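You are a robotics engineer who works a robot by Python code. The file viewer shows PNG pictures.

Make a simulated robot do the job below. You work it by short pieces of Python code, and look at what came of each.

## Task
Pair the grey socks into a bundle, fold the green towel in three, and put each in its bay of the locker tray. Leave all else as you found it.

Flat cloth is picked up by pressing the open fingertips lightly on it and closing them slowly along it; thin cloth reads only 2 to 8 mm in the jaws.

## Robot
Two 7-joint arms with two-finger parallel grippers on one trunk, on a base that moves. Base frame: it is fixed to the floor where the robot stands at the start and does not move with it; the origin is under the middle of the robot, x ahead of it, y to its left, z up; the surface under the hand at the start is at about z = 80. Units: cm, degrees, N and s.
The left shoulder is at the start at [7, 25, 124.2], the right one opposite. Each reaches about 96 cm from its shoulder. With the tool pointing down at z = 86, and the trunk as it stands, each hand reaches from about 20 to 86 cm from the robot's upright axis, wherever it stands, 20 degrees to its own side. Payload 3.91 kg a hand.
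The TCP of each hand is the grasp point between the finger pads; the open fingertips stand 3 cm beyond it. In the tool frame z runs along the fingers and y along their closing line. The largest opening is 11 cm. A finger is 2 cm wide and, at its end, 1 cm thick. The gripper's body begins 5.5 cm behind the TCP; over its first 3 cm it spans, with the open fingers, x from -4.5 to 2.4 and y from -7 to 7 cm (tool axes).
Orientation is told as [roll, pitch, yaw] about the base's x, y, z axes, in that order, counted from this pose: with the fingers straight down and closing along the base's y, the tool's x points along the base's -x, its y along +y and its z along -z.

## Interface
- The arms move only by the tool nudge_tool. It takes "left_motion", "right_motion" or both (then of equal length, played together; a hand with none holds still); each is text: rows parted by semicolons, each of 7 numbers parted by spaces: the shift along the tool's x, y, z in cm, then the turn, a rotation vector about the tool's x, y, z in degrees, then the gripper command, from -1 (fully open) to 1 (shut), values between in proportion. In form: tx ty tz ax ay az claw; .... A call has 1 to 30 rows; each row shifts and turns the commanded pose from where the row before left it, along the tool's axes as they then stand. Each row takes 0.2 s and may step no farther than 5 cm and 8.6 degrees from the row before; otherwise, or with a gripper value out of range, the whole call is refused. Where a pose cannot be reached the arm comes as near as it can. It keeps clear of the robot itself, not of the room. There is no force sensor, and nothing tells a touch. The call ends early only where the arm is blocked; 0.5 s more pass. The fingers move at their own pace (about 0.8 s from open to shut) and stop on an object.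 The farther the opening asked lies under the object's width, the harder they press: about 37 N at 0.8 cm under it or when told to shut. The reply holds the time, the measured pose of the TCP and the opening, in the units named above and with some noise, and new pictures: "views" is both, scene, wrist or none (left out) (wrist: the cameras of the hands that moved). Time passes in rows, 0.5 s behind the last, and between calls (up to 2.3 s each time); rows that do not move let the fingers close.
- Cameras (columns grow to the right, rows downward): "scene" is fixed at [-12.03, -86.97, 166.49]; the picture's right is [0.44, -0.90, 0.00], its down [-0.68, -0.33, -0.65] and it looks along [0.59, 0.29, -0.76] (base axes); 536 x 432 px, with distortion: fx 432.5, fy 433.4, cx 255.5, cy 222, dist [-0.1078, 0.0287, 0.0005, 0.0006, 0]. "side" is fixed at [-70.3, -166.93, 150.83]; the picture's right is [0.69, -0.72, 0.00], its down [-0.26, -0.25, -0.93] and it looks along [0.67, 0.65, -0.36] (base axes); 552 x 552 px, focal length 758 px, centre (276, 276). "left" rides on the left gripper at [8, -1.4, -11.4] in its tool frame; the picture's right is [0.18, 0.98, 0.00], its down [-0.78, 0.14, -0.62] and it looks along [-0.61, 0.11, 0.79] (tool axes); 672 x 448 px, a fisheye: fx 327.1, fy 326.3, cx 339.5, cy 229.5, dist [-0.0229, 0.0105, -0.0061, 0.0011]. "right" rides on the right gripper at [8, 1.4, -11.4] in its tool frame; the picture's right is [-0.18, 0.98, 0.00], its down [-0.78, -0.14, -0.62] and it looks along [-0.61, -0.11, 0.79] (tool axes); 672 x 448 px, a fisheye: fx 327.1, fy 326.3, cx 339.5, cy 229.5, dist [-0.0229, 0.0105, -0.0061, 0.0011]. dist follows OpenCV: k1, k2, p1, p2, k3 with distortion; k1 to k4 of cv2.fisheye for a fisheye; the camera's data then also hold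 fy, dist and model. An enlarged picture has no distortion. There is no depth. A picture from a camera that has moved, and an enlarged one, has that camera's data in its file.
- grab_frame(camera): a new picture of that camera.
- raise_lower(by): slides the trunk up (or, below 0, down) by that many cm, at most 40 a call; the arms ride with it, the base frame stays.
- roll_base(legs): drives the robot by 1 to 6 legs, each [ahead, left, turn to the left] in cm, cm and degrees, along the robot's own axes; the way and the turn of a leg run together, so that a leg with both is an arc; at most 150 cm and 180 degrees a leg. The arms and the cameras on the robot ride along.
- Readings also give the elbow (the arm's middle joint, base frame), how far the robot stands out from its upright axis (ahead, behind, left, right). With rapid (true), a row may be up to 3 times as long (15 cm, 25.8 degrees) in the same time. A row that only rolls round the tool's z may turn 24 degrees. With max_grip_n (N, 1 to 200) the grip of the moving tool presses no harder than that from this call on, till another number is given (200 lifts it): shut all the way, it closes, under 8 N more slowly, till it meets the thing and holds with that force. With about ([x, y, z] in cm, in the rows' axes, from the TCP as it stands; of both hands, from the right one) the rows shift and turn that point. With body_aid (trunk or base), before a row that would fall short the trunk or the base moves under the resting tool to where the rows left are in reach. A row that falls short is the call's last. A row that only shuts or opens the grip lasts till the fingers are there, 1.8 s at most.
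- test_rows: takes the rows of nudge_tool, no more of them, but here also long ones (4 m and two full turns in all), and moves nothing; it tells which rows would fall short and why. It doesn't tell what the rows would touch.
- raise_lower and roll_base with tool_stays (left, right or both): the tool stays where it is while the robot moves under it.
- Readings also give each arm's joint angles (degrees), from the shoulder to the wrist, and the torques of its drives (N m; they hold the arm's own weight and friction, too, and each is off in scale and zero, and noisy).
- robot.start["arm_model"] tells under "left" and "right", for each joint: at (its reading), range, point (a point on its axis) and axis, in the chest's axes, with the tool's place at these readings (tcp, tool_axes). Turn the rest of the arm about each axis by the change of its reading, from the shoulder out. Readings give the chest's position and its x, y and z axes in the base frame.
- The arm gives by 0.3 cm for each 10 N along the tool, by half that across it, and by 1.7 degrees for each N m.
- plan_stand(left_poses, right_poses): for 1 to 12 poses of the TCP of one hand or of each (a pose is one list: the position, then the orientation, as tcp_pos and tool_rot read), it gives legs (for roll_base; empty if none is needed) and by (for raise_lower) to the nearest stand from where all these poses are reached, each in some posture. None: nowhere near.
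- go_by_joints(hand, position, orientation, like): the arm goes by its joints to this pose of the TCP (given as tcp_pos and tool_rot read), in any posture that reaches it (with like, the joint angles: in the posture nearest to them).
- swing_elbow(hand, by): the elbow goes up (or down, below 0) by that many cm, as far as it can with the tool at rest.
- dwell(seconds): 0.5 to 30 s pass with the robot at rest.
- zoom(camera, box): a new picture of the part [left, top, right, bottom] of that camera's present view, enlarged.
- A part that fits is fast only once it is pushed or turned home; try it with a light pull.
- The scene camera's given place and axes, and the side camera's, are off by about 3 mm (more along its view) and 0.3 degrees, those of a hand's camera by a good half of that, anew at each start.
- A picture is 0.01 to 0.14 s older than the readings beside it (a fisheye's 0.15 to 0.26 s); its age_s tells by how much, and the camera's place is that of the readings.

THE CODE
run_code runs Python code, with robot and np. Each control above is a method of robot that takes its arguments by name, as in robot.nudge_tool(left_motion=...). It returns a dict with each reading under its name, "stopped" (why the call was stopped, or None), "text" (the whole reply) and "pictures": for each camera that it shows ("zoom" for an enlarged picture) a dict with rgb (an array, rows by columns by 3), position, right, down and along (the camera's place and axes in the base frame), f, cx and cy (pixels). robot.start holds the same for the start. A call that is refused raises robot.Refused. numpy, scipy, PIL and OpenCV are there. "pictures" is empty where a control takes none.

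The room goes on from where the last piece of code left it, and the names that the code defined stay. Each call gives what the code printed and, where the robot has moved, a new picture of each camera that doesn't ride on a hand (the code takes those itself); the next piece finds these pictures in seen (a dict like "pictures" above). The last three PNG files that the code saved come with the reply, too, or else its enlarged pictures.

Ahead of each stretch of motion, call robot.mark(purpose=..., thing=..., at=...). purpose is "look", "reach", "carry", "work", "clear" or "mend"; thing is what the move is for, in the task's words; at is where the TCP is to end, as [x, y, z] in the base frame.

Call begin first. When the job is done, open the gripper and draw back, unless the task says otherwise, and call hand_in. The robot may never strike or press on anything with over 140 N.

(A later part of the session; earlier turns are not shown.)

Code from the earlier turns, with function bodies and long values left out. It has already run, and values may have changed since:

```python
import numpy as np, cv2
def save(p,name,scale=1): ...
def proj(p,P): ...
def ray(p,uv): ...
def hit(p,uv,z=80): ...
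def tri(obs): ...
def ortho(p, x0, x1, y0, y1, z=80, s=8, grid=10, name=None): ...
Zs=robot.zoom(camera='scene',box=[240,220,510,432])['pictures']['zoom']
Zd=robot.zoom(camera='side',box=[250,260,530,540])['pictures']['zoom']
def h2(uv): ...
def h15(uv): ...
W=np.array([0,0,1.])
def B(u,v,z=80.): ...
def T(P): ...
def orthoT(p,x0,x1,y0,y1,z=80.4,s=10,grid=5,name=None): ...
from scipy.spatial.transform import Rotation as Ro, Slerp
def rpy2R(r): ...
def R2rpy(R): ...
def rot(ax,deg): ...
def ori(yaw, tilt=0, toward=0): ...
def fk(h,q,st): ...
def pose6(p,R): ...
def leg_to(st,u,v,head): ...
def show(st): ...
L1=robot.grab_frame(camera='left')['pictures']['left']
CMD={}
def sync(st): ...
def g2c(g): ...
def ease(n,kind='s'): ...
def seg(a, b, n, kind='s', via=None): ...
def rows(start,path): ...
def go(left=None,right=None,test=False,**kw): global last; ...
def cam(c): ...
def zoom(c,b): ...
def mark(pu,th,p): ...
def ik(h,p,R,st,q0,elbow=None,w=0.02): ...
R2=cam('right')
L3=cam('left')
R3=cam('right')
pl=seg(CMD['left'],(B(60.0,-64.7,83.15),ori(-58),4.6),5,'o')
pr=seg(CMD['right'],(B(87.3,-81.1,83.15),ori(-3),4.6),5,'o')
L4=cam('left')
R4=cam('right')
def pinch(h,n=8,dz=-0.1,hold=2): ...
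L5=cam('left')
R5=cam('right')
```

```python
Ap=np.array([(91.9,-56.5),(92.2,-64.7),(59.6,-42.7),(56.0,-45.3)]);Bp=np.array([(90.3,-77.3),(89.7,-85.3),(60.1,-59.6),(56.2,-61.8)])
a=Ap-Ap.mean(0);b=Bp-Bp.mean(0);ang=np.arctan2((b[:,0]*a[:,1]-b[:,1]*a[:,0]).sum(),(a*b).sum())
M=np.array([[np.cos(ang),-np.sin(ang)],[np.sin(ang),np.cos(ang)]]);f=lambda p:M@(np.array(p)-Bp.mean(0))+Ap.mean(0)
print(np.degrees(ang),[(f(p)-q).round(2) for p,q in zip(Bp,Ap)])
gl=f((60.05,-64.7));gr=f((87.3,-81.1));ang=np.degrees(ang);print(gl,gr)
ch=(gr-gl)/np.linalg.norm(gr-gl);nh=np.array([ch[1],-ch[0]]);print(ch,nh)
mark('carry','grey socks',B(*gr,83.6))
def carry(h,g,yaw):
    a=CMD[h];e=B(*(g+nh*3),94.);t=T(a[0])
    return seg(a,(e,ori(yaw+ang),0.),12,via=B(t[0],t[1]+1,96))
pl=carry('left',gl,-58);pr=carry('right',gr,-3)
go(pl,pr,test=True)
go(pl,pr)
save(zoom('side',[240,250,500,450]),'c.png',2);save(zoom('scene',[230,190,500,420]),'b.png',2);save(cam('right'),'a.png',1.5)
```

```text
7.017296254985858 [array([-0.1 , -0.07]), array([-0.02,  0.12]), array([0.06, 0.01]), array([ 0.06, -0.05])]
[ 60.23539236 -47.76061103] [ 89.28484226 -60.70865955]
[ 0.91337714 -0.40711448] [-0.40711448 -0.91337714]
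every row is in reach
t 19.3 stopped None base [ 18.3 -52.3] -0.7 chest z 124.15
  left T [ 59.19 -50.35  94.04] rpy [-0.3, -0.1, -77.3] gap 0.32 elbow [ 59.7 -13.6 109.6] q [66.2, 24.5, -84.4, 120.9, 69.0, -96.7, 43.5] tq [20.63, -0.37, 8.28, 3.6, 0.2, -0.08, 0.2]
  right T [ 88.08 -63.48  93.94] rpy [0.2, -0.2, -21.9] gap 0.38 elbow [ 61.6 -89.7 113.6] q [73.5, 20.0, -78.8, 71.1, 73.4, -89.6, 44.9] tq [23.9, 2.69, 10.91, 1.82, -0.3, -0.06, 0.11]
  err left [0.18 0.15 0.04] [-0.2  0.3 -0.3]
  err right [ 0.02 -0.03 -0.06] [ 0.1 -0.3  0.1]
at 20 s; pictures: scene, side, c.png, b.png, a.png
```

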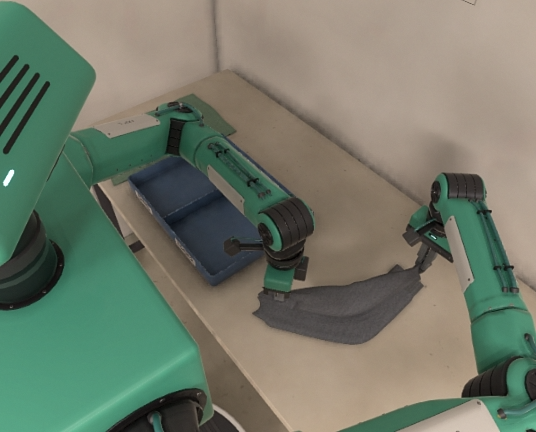

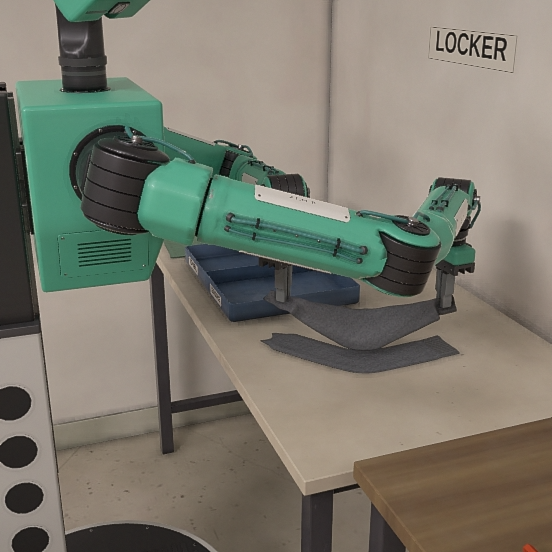

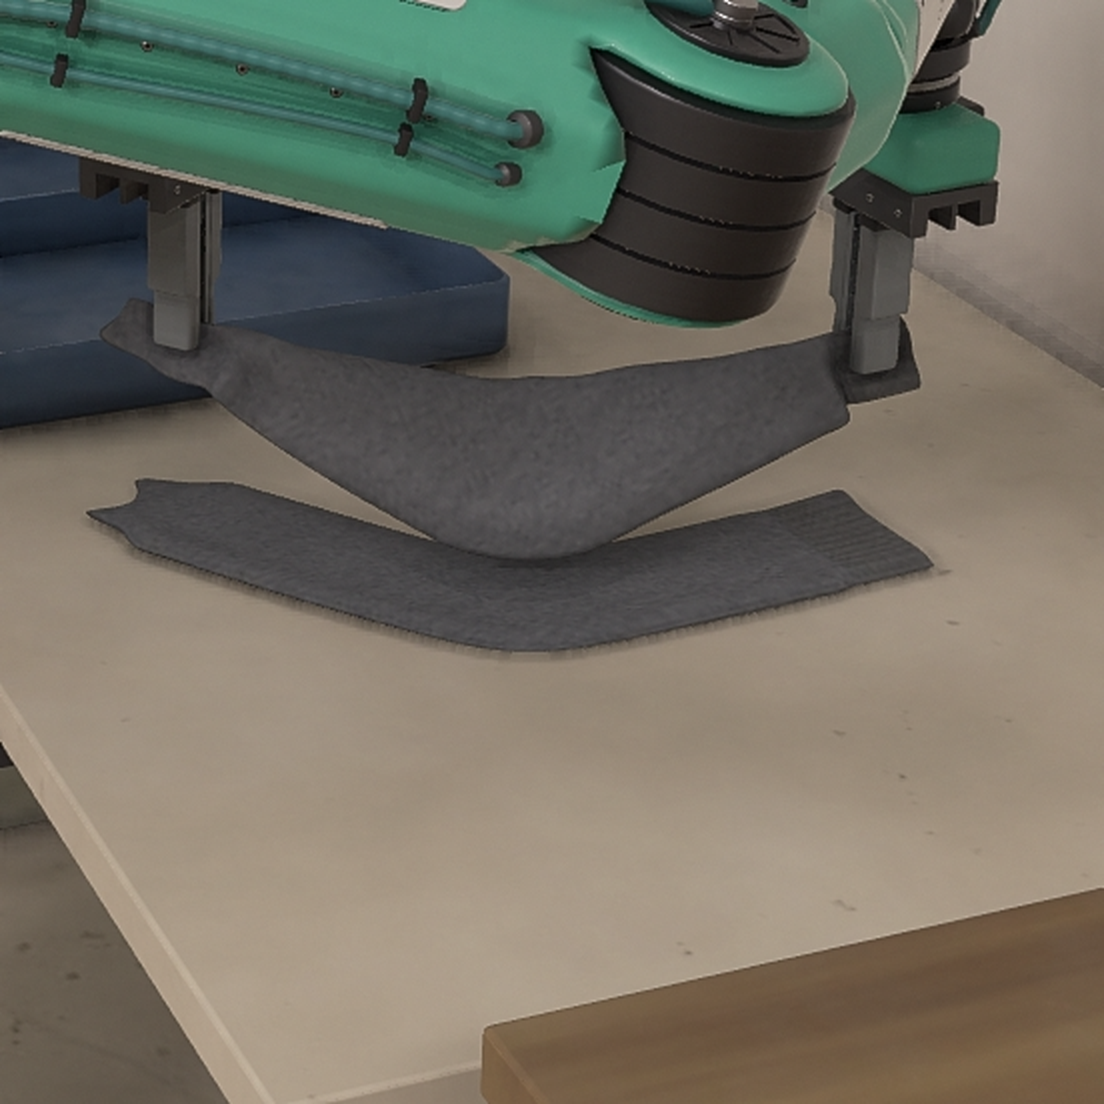

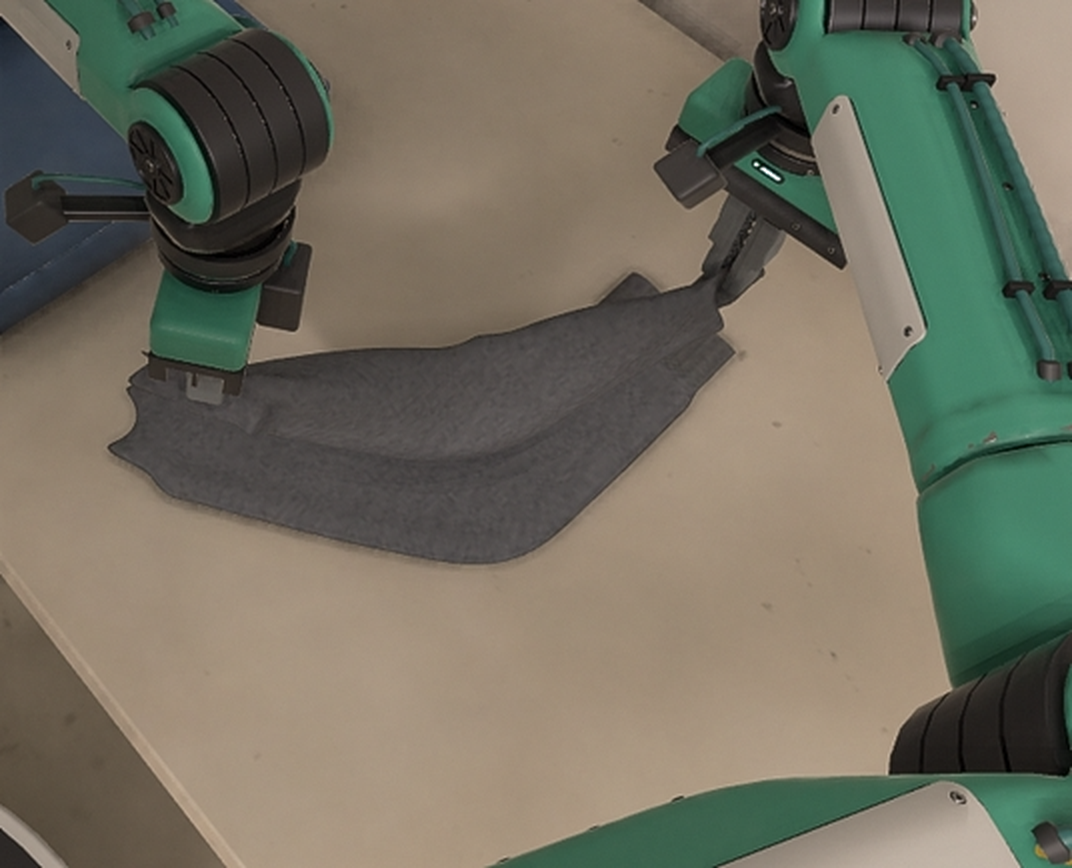

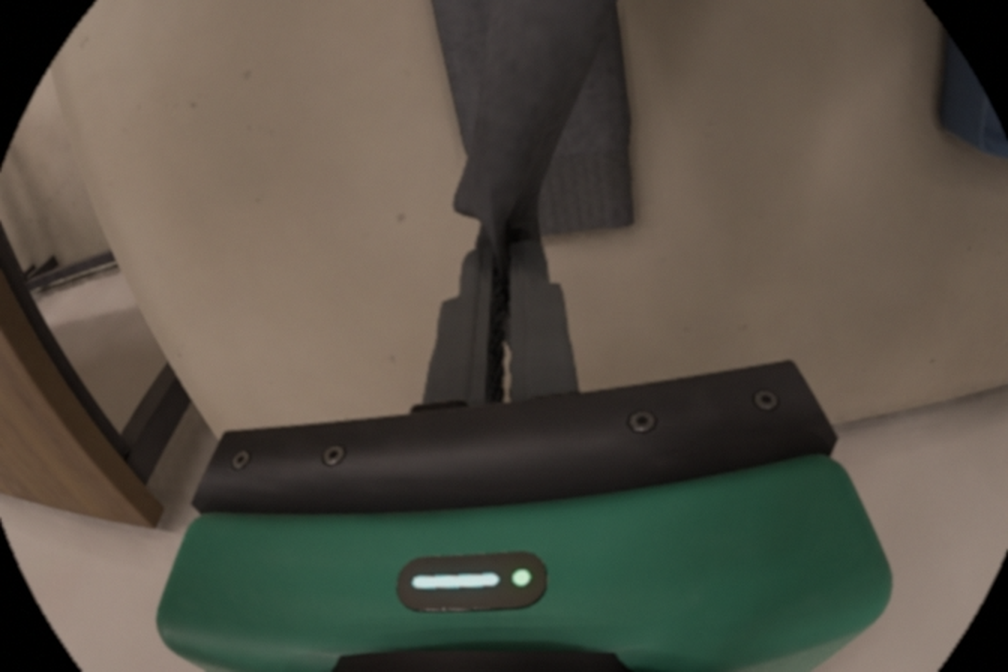

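```python
a=zoom('side',[240,250,500,450]);b=zoom('scene',[230,190,500,420])
for pb in[(420,461),(440,461),(460,459)]:
  for pa in [(510,556),(535,558),(560,556)]:
    X,r=tri([(a,h2(pa)),(b,h2(pb))]);print(T(X).round(1),np.array(r).tolist(),'off chord',((T(X)[:2]-gl)@nh).round(1))
print('A heel off chord',(np.array([69.0,-64.9])-gl)@nh,(np.array([67.5,-63.3])-gl)@nh,(np.array([71,-65.9])-gl)@nh)
```

```text
[ 71.7 -58.2  81. ] [[-12.6, 5.0], [9.0, -5.3]] off chord 4.8
[ 72.5 -58.1  80.5] [[-17.8, 6.9], [12.8, -7.3]] off chord 4.5
[ 73.2 -58.2  80.3] [[-23.5, 8.8], [16.8, -9.3]] off chord 4.2
[ 71.8 -59.   81.6] [[-7.5, 3.1], [5.4, -3.2]] off chord 5.6
[ 72.6 -58.9  81.1] [[-12.6, 5.1], [9.1, -5.3]] off chord 5.2
[ 73.3 -59.   80.9] [[-18.2, 7.2], [13.0, -7.4]] off chord 4.9
[ 71.9 -59.7  82.1] [[-2.1, 0.9], [1.5, -1.0]] off chord 6.2
[ 72.8 -59.7  81.6] [[-7.2, 3.0], [5.2, -3.1]] off chord 5.8
[ 73.5 -59.7  81.4] [[-12.7, 5.2], [9.1, -5.4]] off chord 5.5
A heel off chord 12.086527476418441 11.235795761827951 12.18567566799576
at 20 s; pictures: 043_zoom.png, 044_zoom.png
```

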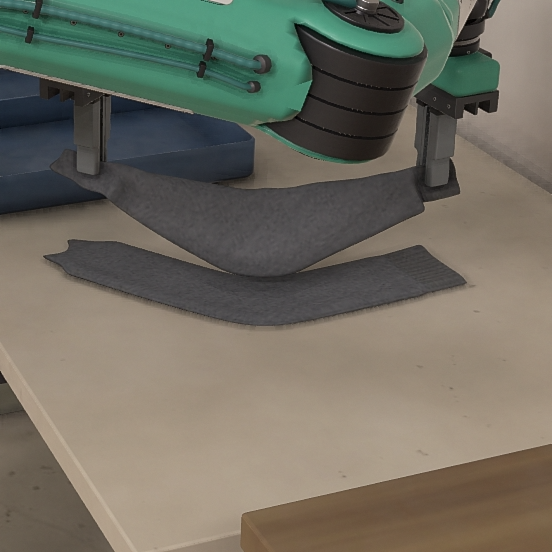

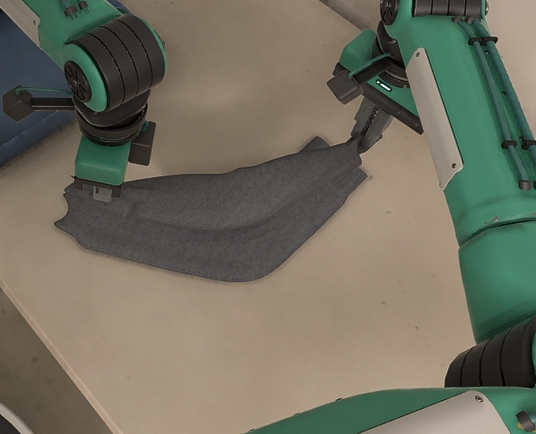

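```python
def lay(h,g):
    a=CMD[h];m=(B(*(g+nh*9.3),92.0),a[1],0.);e=(B(*g,83.7),a[1],0.)
    return seg(a,m,6,via=B(*(g+nh*9.5),94.5))+seg(m,e,10,via=B(*(g+nh*2.0),89.0))
go(lay('left',gl),lay('right',gr))
save(zoom('side',[240,250,500,450]),'c.png',2);b=zoom('scene',[230,190,500,420]);save(b,'b.png',2);save(cam('right'),'a.png',1.5)
```

```text
t 24.4 stopped None base [ 18.3 -52.3] -0.7 chest z 124.12
  left T [ 60.46 -47.83  83.86] rpy [-0.3, -0.1, -77.3] gap 0.32 elbow [ 57.2 -10.9 105.7] q [59.7, 28.3, -91.1, 114.7, 59.2, -87.0, 36.8] tq [19.92, -0.11, 7.99, 4.11, 0.07, -0.07, 0.17]
  right T [ 89.27 -60.52  83.79] rpy [-0.1, 0.1, -22.1] gap 0.38 elbow [ 61.7 -84.8 109.3] q [67.3, 12.3, -80.9, 57.7, 68.9, -81.6, 40.5] tq [24.27, 2.18, 9.19, 1.66, -0.39, -0.14, 0.14]
  err left [ 0.22 -0.07  0.16] [-0.2  0.3 -0.3]
  err right [-0.02  0.18  0.09] [-0.1  0.1 -0.1]
at 25 s; pictures: scene, side, c.png, b.png, a.png
```

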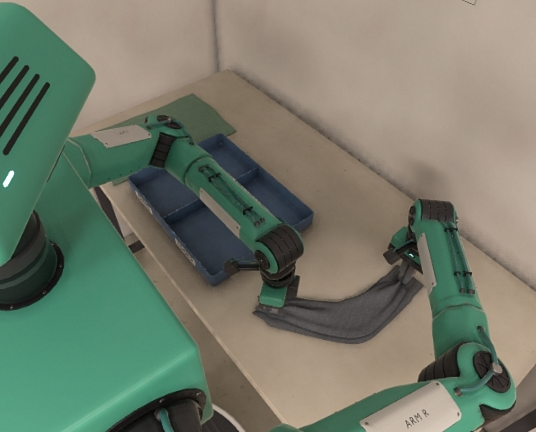

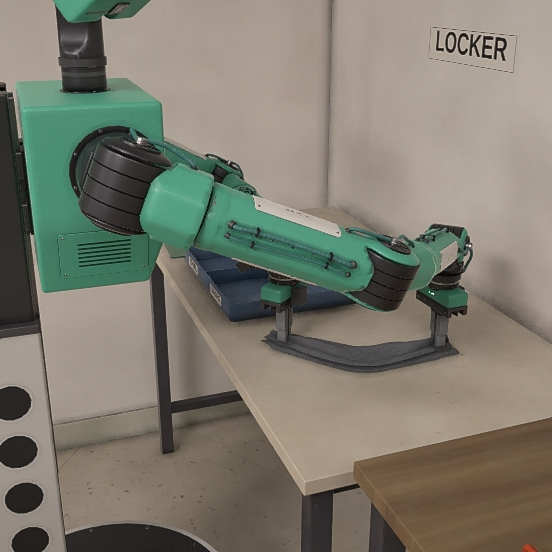

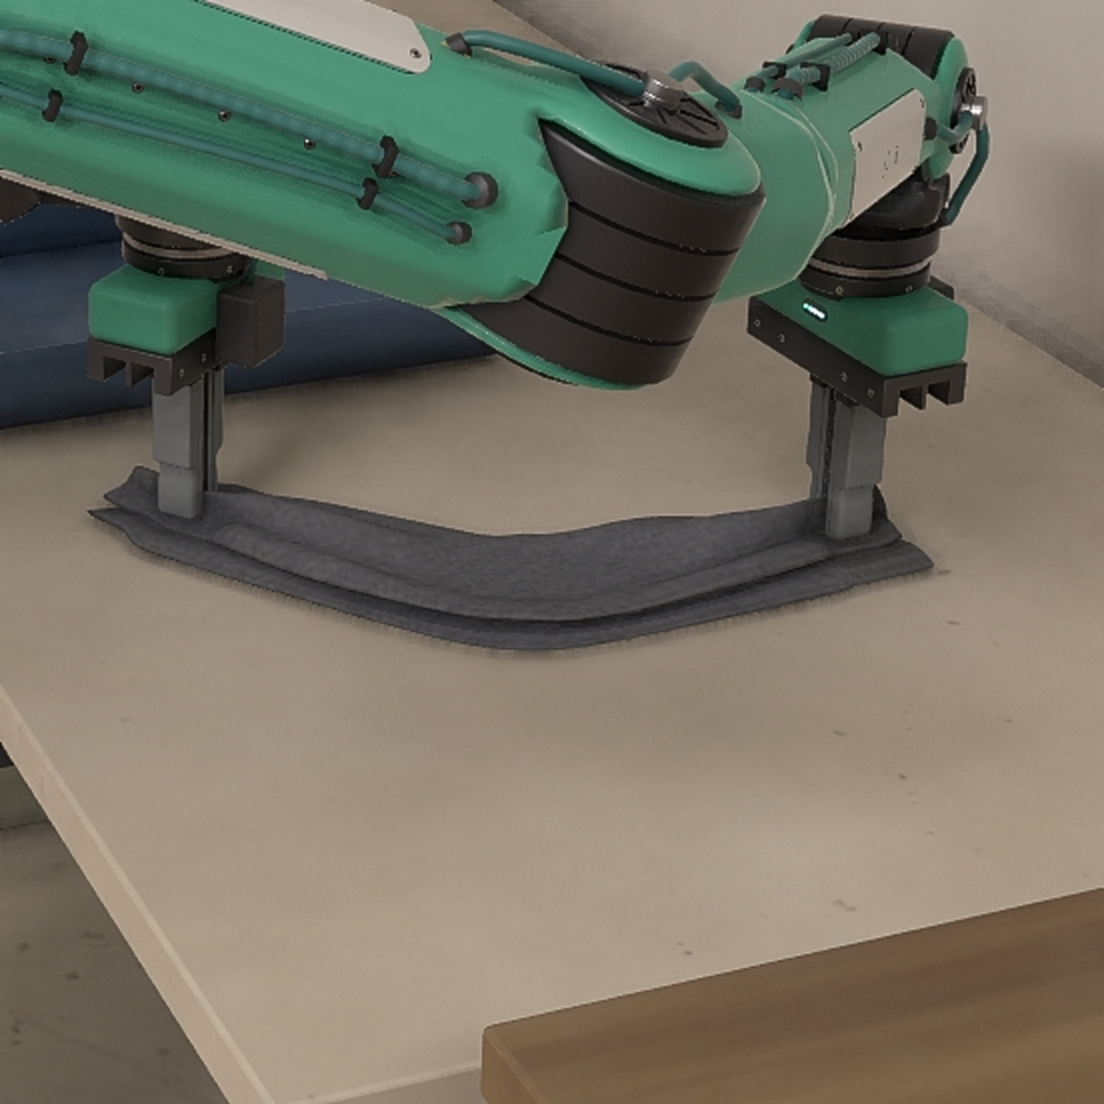

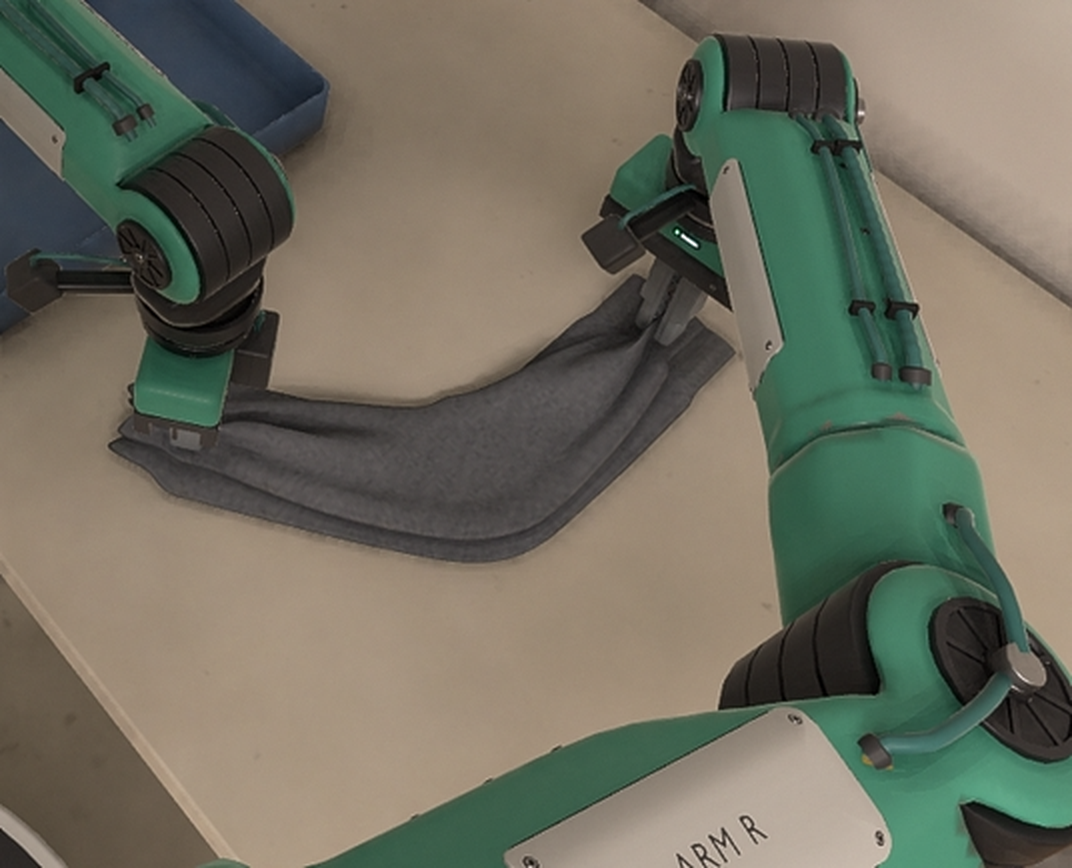

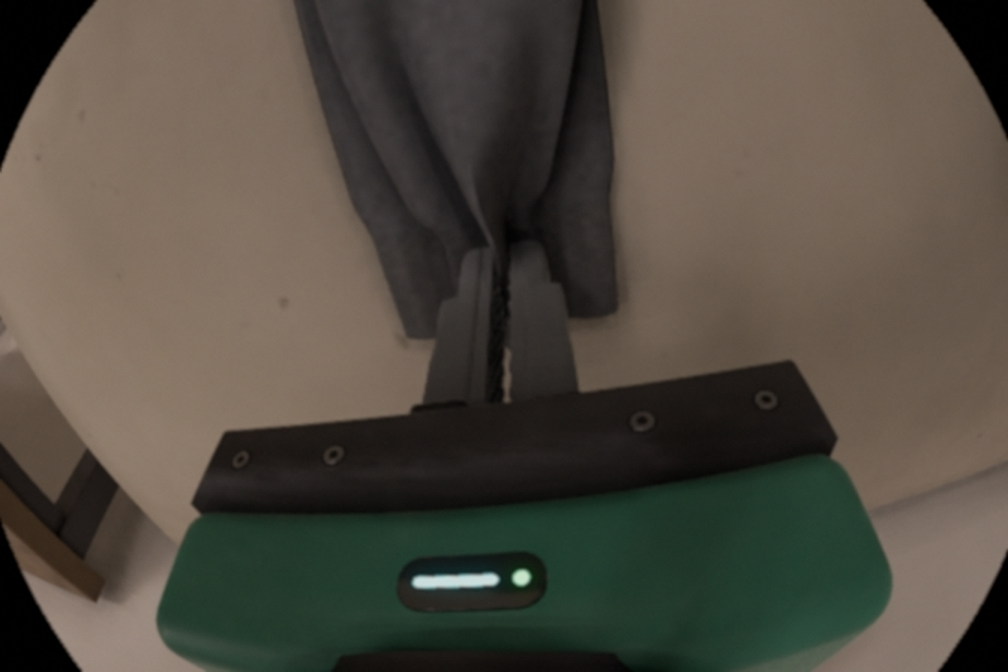

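```python
mark('carry','grey socks',CMD['right'][0])
def spread(h,g,dz,n=6):
    a=CMD[h];b=(a[0]+W*dz,a[1],a[2])
    return [b]+seg(b,(b[0],b[1],g),n,'l')
go(spread('left',5.2,-0.25),spread('right',5.2,-0.2))
save(zoom('scene',[230,190,500,420]),'c.png',2);save(cam('left'),'a.png',1.5);save(cam('right'),'b.png',1.5)
```

```text
t 31.2 stopped None base [ 18.3 -52.3] -0.7 chest z 124.12
  left T [ 60.25 -47.83  83.62] rpy [-0.1, 0.1, -76.8] gap 5.14 elbow [ 57.  -10.7 105.9] q [59.5, 28.2, -91.3, 114.5, 58.9, -87.2, 37.4] tq [19.49, -0.45, 8.6, 4.64, 0.21, -0.07, 0.25]
  right T [ 89.38 -60.57  83.47] rpy [0.0, 0.3, -22.0] gap 5.19 elbow [ 61.3 -84.9 109. ] q [67.1, 12.2, -80.8, 57.4, 68.9, -81.4, 40.4] tq [24.03, 1.48, 9.16, 2.16, -0.37, -0.23, 0.23]
  err left [ 0.02 -0.07  0.17] [0.1 0.1 0.2]
  err right [ 0.09  0.14 -0.03] [ 0.1  0.3 -0. ]
at 31 s; pictures: scene, side, c.png, a.png, b.png
```

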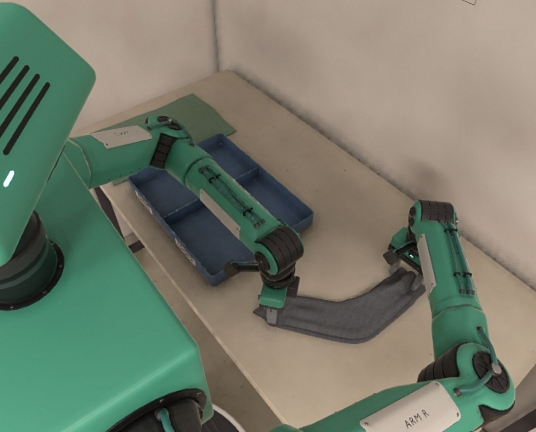

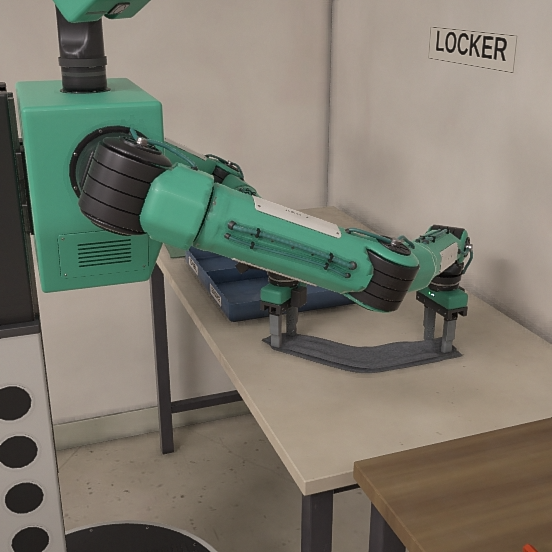

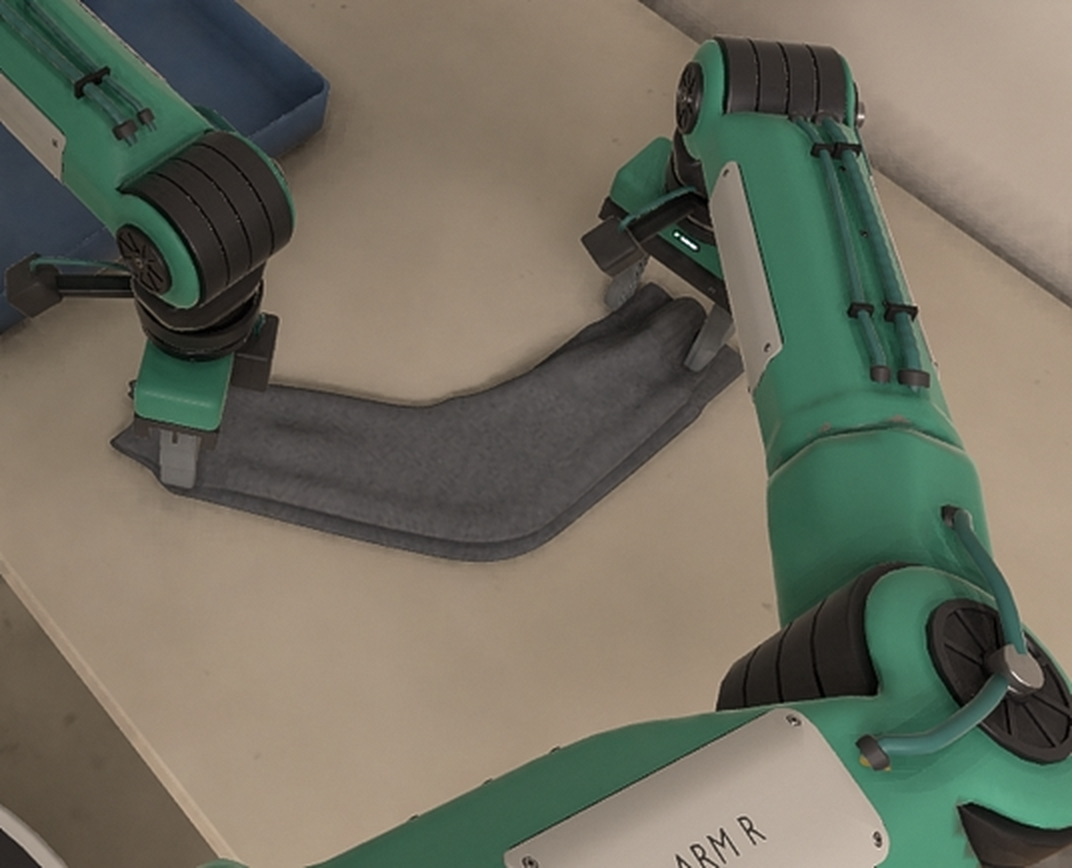

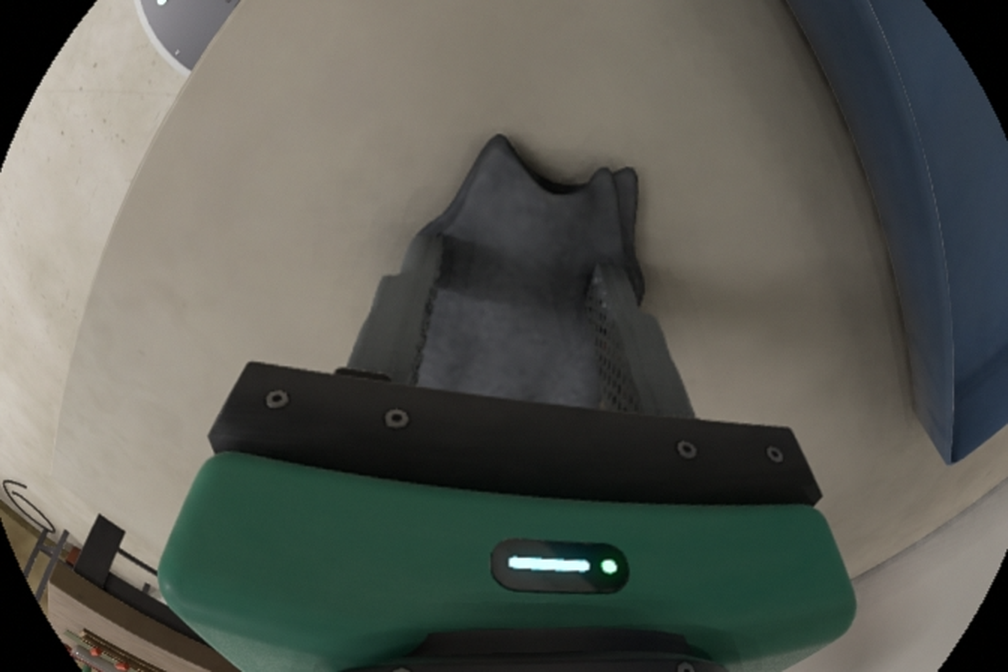

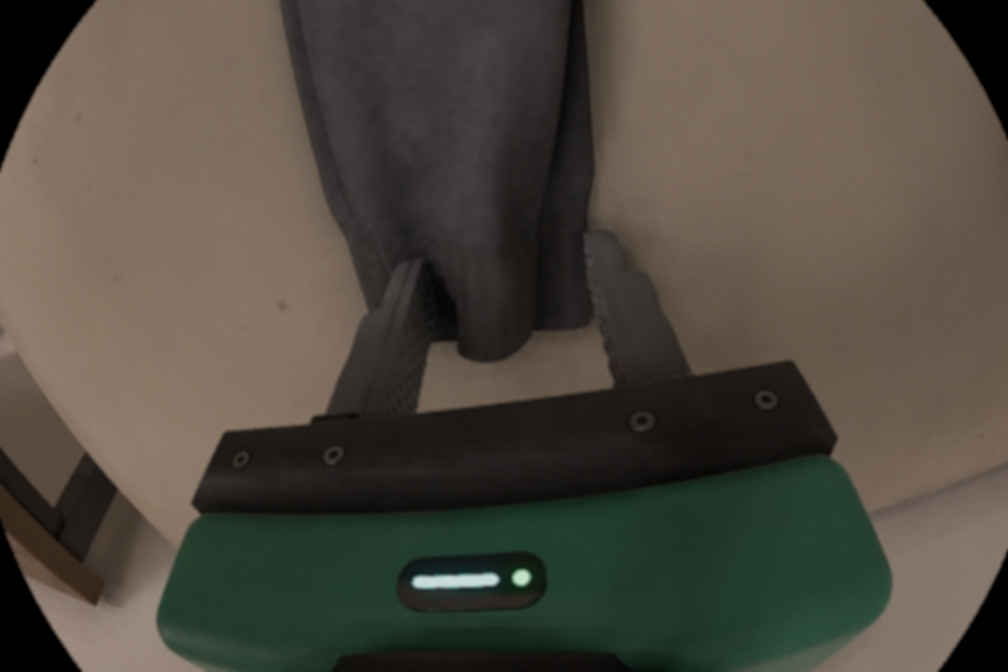

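```python
mark('reach','grey socks',CMD['left'][0])
pl=pinch('left',n=9,dz=-0.2,hold=2)
a=CMD['right'];pr=seg(a,(B(88,-79,95),ori(0),7.),12,via=B(89.3,-61,97))
go(pl,pr)
b=zoom('scene',[230,190,500,420]);save(b,'c.png',2);save(cam('left'),'a.png',1.5);save(zoom('side',[240,290,400,400]),'b.png',1.5)
```

```text
t 35.2 stopped None base [ 18.3 -52.3] -0.7 chest z 124.22
  left T [ 60.37 -47.82  83.44] rpy [-0.1, 0.2, -76.8] gap 0.7 elbow [ 57.  -11.2 105.2] q [59.3, 28.1, -91.3, 114.1, 58.8, -87.0, 37.1] tq [18.51, 0.19, 7.75, 4.41, 0.17, 0.03, 0.22]
  right T [ 88.06 -79.05  95.1 ] rpy [0.0, 0.1, -26.0] gap 6.96 elbow [  56.9 -100.3  114.8] q [72.6, 35.7, -75.5, 75.7, 75.2, -90.4, 37.4] tq [22.57, 4.35, 10.96, 0.89, -0.38, -0.17, 0.16]
  err left [ 0.14 -0.06  0.19] [0.2 0.1 0.2]
  err right [ 0.06 -0.05  0.1 ] [0.  0.1 0. ]
at 35 s; pictures: scene, side, c.png, a.png, b.png
```

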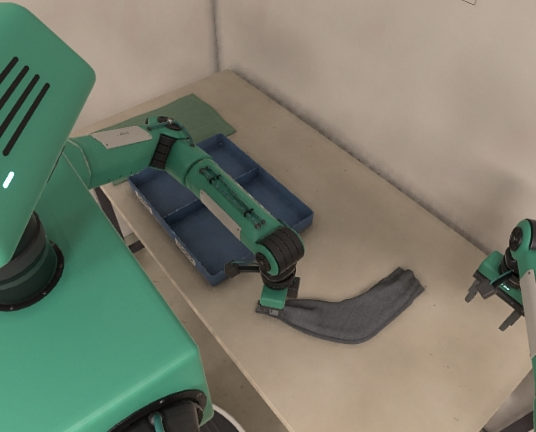

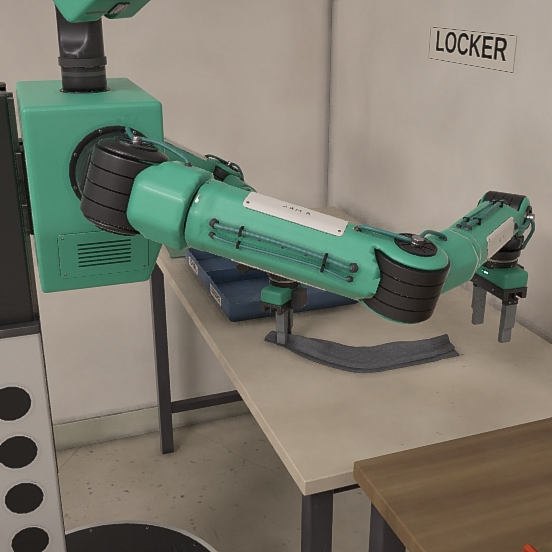

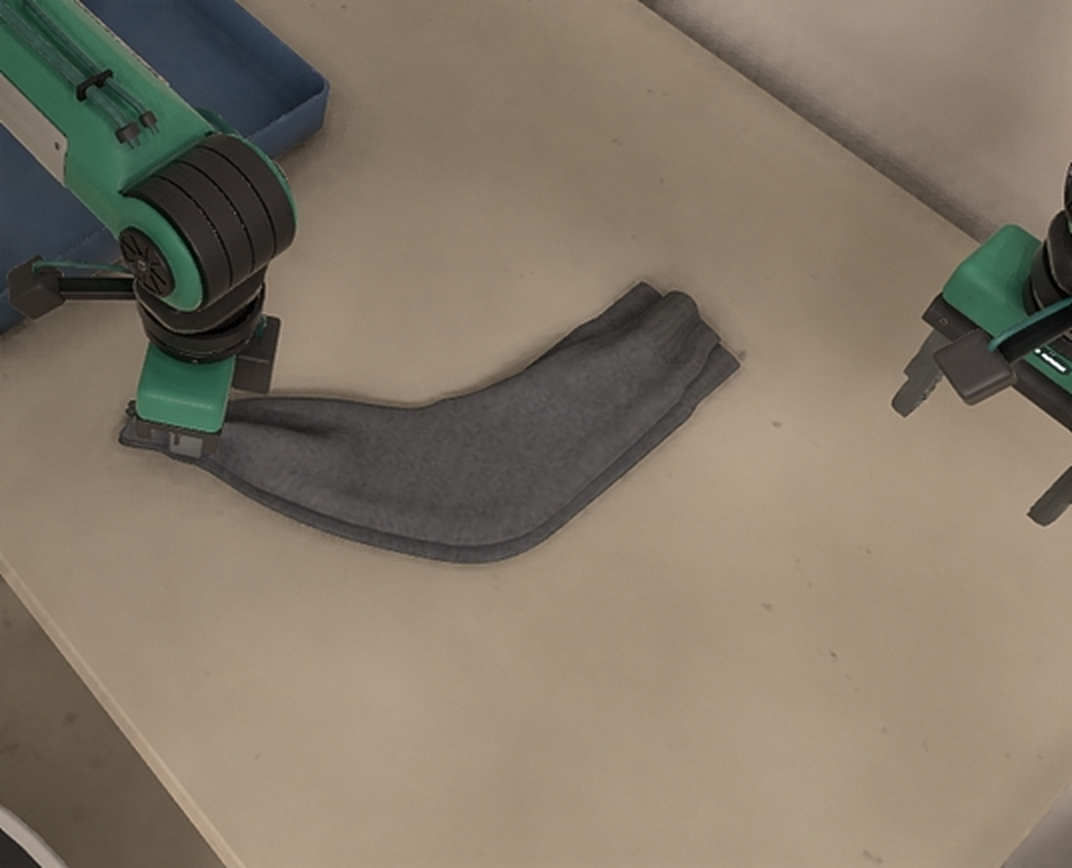

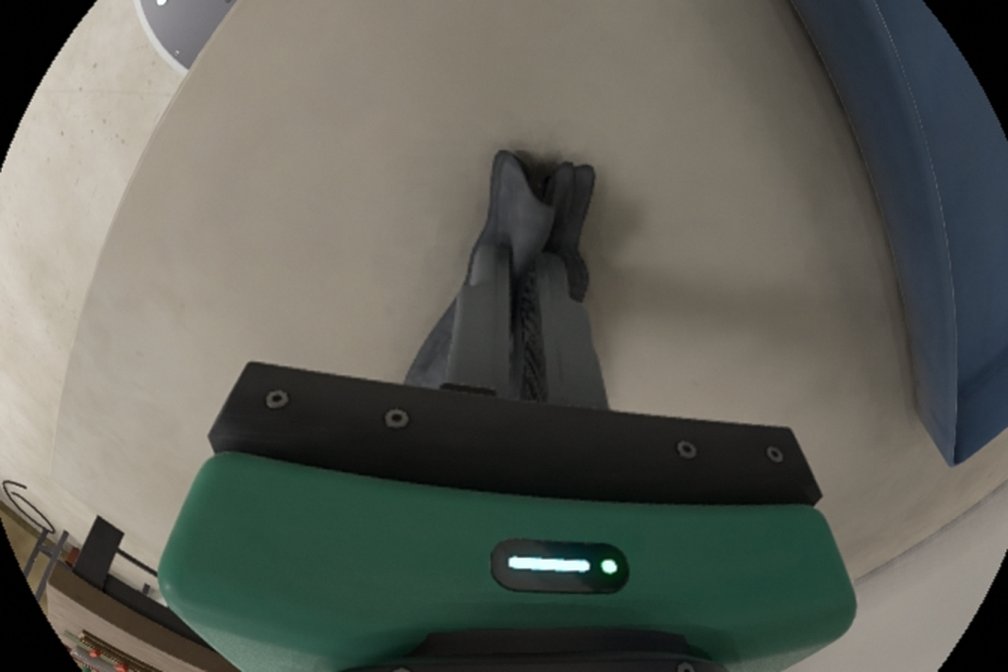

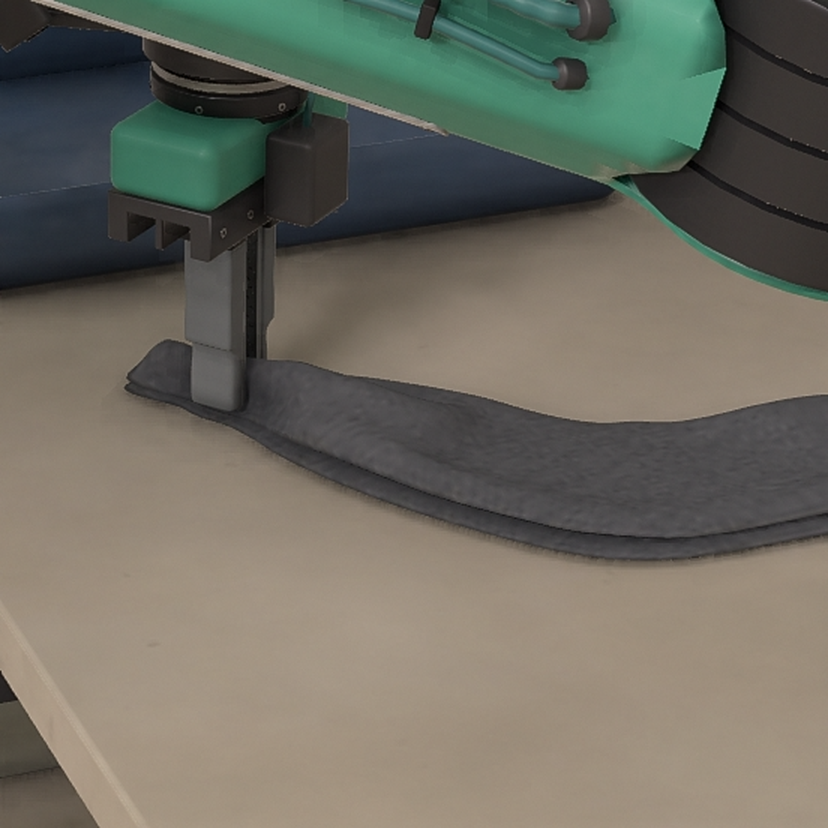

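```python
def tipP(tip,R,g=0.): return (tip-3*R[:,2],R,g)
def tipof(a): return a[0]+3*a[1][:,2]
def arc(a,c1,c2,tip,R,n,g=None,rk=1.0,kind='s'):
    p0=tipof(a);sl=Slerp([0,1],Ro.from_matrix([a[1],R]));o=[]
    if g is None:g=a[2]
    for t in ease(n,kind):
        t=min(t,1.);p=(1-t)**3*p0+3*t*(1-t)**2*c1+3*t*t*(1-t)*c2+t**3*tip
        o.append(tipP(p,sl(1-(1-t)**rk).as_matrix(),a[2]+(g-a[2])*t))
    return o
for tl in(40,50,55):
    pl=arc(CMD['left'],B(60.8,-48.6,92),B(73,-58.8,93),B(74.3,-58.6,83.5),ori(-28,tl,152),18,rk=1.8)
    print(tl);go(pl,test=True)
```

```text
40
every row is in reach
50
left hand would fall short: row 16, 17, 18 (row 16: joint 2, 6 at its end (1 is at the shoulder); short by 1.1 cm and 1.0 degrees; no clear posture reaches the last pose from here; it does with the base 10.0 cm ahead and 0.0 to the left; it does with the tool turned by [-24.0, -18.0, 0.0] degrees about the base axes; with body_aid the robot looks for a place from which the rows are in reach)
55
left hand would fall short: row 14, 15, 16, 17, 18 (row 14: joint 2, 3, 6 at its end (1 is at the shoulder); short by 0.5 cm and 1.0 degrees; no clear posture reaches the last pose from here; it does with the base 7.1 cm ahead and -7.1 to the left; it does with the tool turned by [-24.0, -18.0, 0.0] degrees about the base axes; with body_aid the robot looks for a place from which the rows are in reach)
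at 35 s; pictures: scene, side
```

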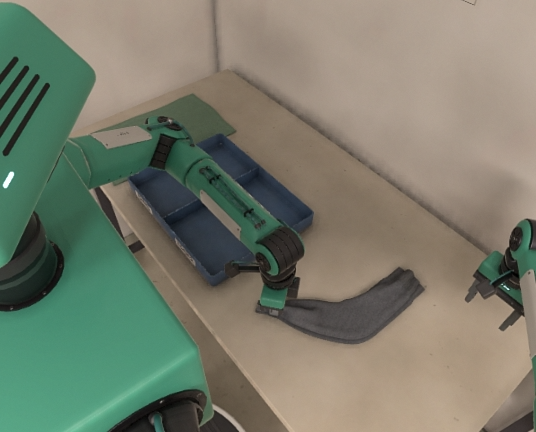

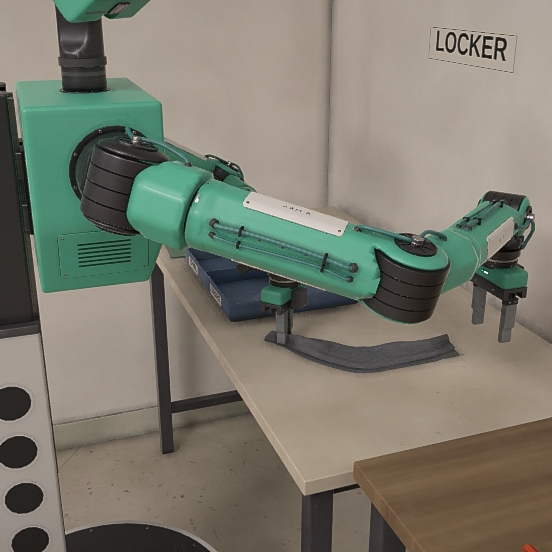

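```python
mark('work','grey socks',B(76,-59.5,85.8))
pl=arc(CMD['left'],B(60.8,-48.6,92),B(73,-58.8,93),B(74.3,-58.6,83.5),ori(-28,40,152),18,rk=1.8)
pr=seg(CMD['right'],(B(88,-84,96),ori(0),7.),6);pr+=[pr[-1]]*12
go(pl,pr)
b=zoom('scene',[230,190,500,420]);save(b,'c.png',2);save(cam('left'),'a.png',1.5);save(zoom('side',[280,250,480,400]),'b.png',1.5)
```

```text
t 40.0 stopped None base [ 18.3 -52.3] -0.7 chest z 124.14
  left T [ 76.14 -59.56  85.89] rpy [-0.2, 39.8, -54.3] gap 0.68 elbow [ 62.1 -39.8 112.7] q [73.5, -14.1, -104.1, 32.5, 103.6, -108.2, 21.1] tq [27.37, -4.43, 5.45, 0.03, 0.42, -0.61, 0.15]
  right T [ 88.04 -84.11  95.87] rpy [0.0, 0.1, -26.0] gap 6.96 elbow [  55.6 -102.2  115.5] q [73.7, 40.1, -75.8, 75.4, 76.9, -90.3, 33.0] tq [22.11, 5.32, 10.86, 1.06, -0.33, -0.17, 0.23]
  err left [ 0.13 -0.06  0.09] [-0.3  0.  -0.2]
  err right [ 0.04 -0.11 -0.13] [0.  0.1 0. ]
at 40 s; pictures: scene, side, c.png, a.png, b.png
```

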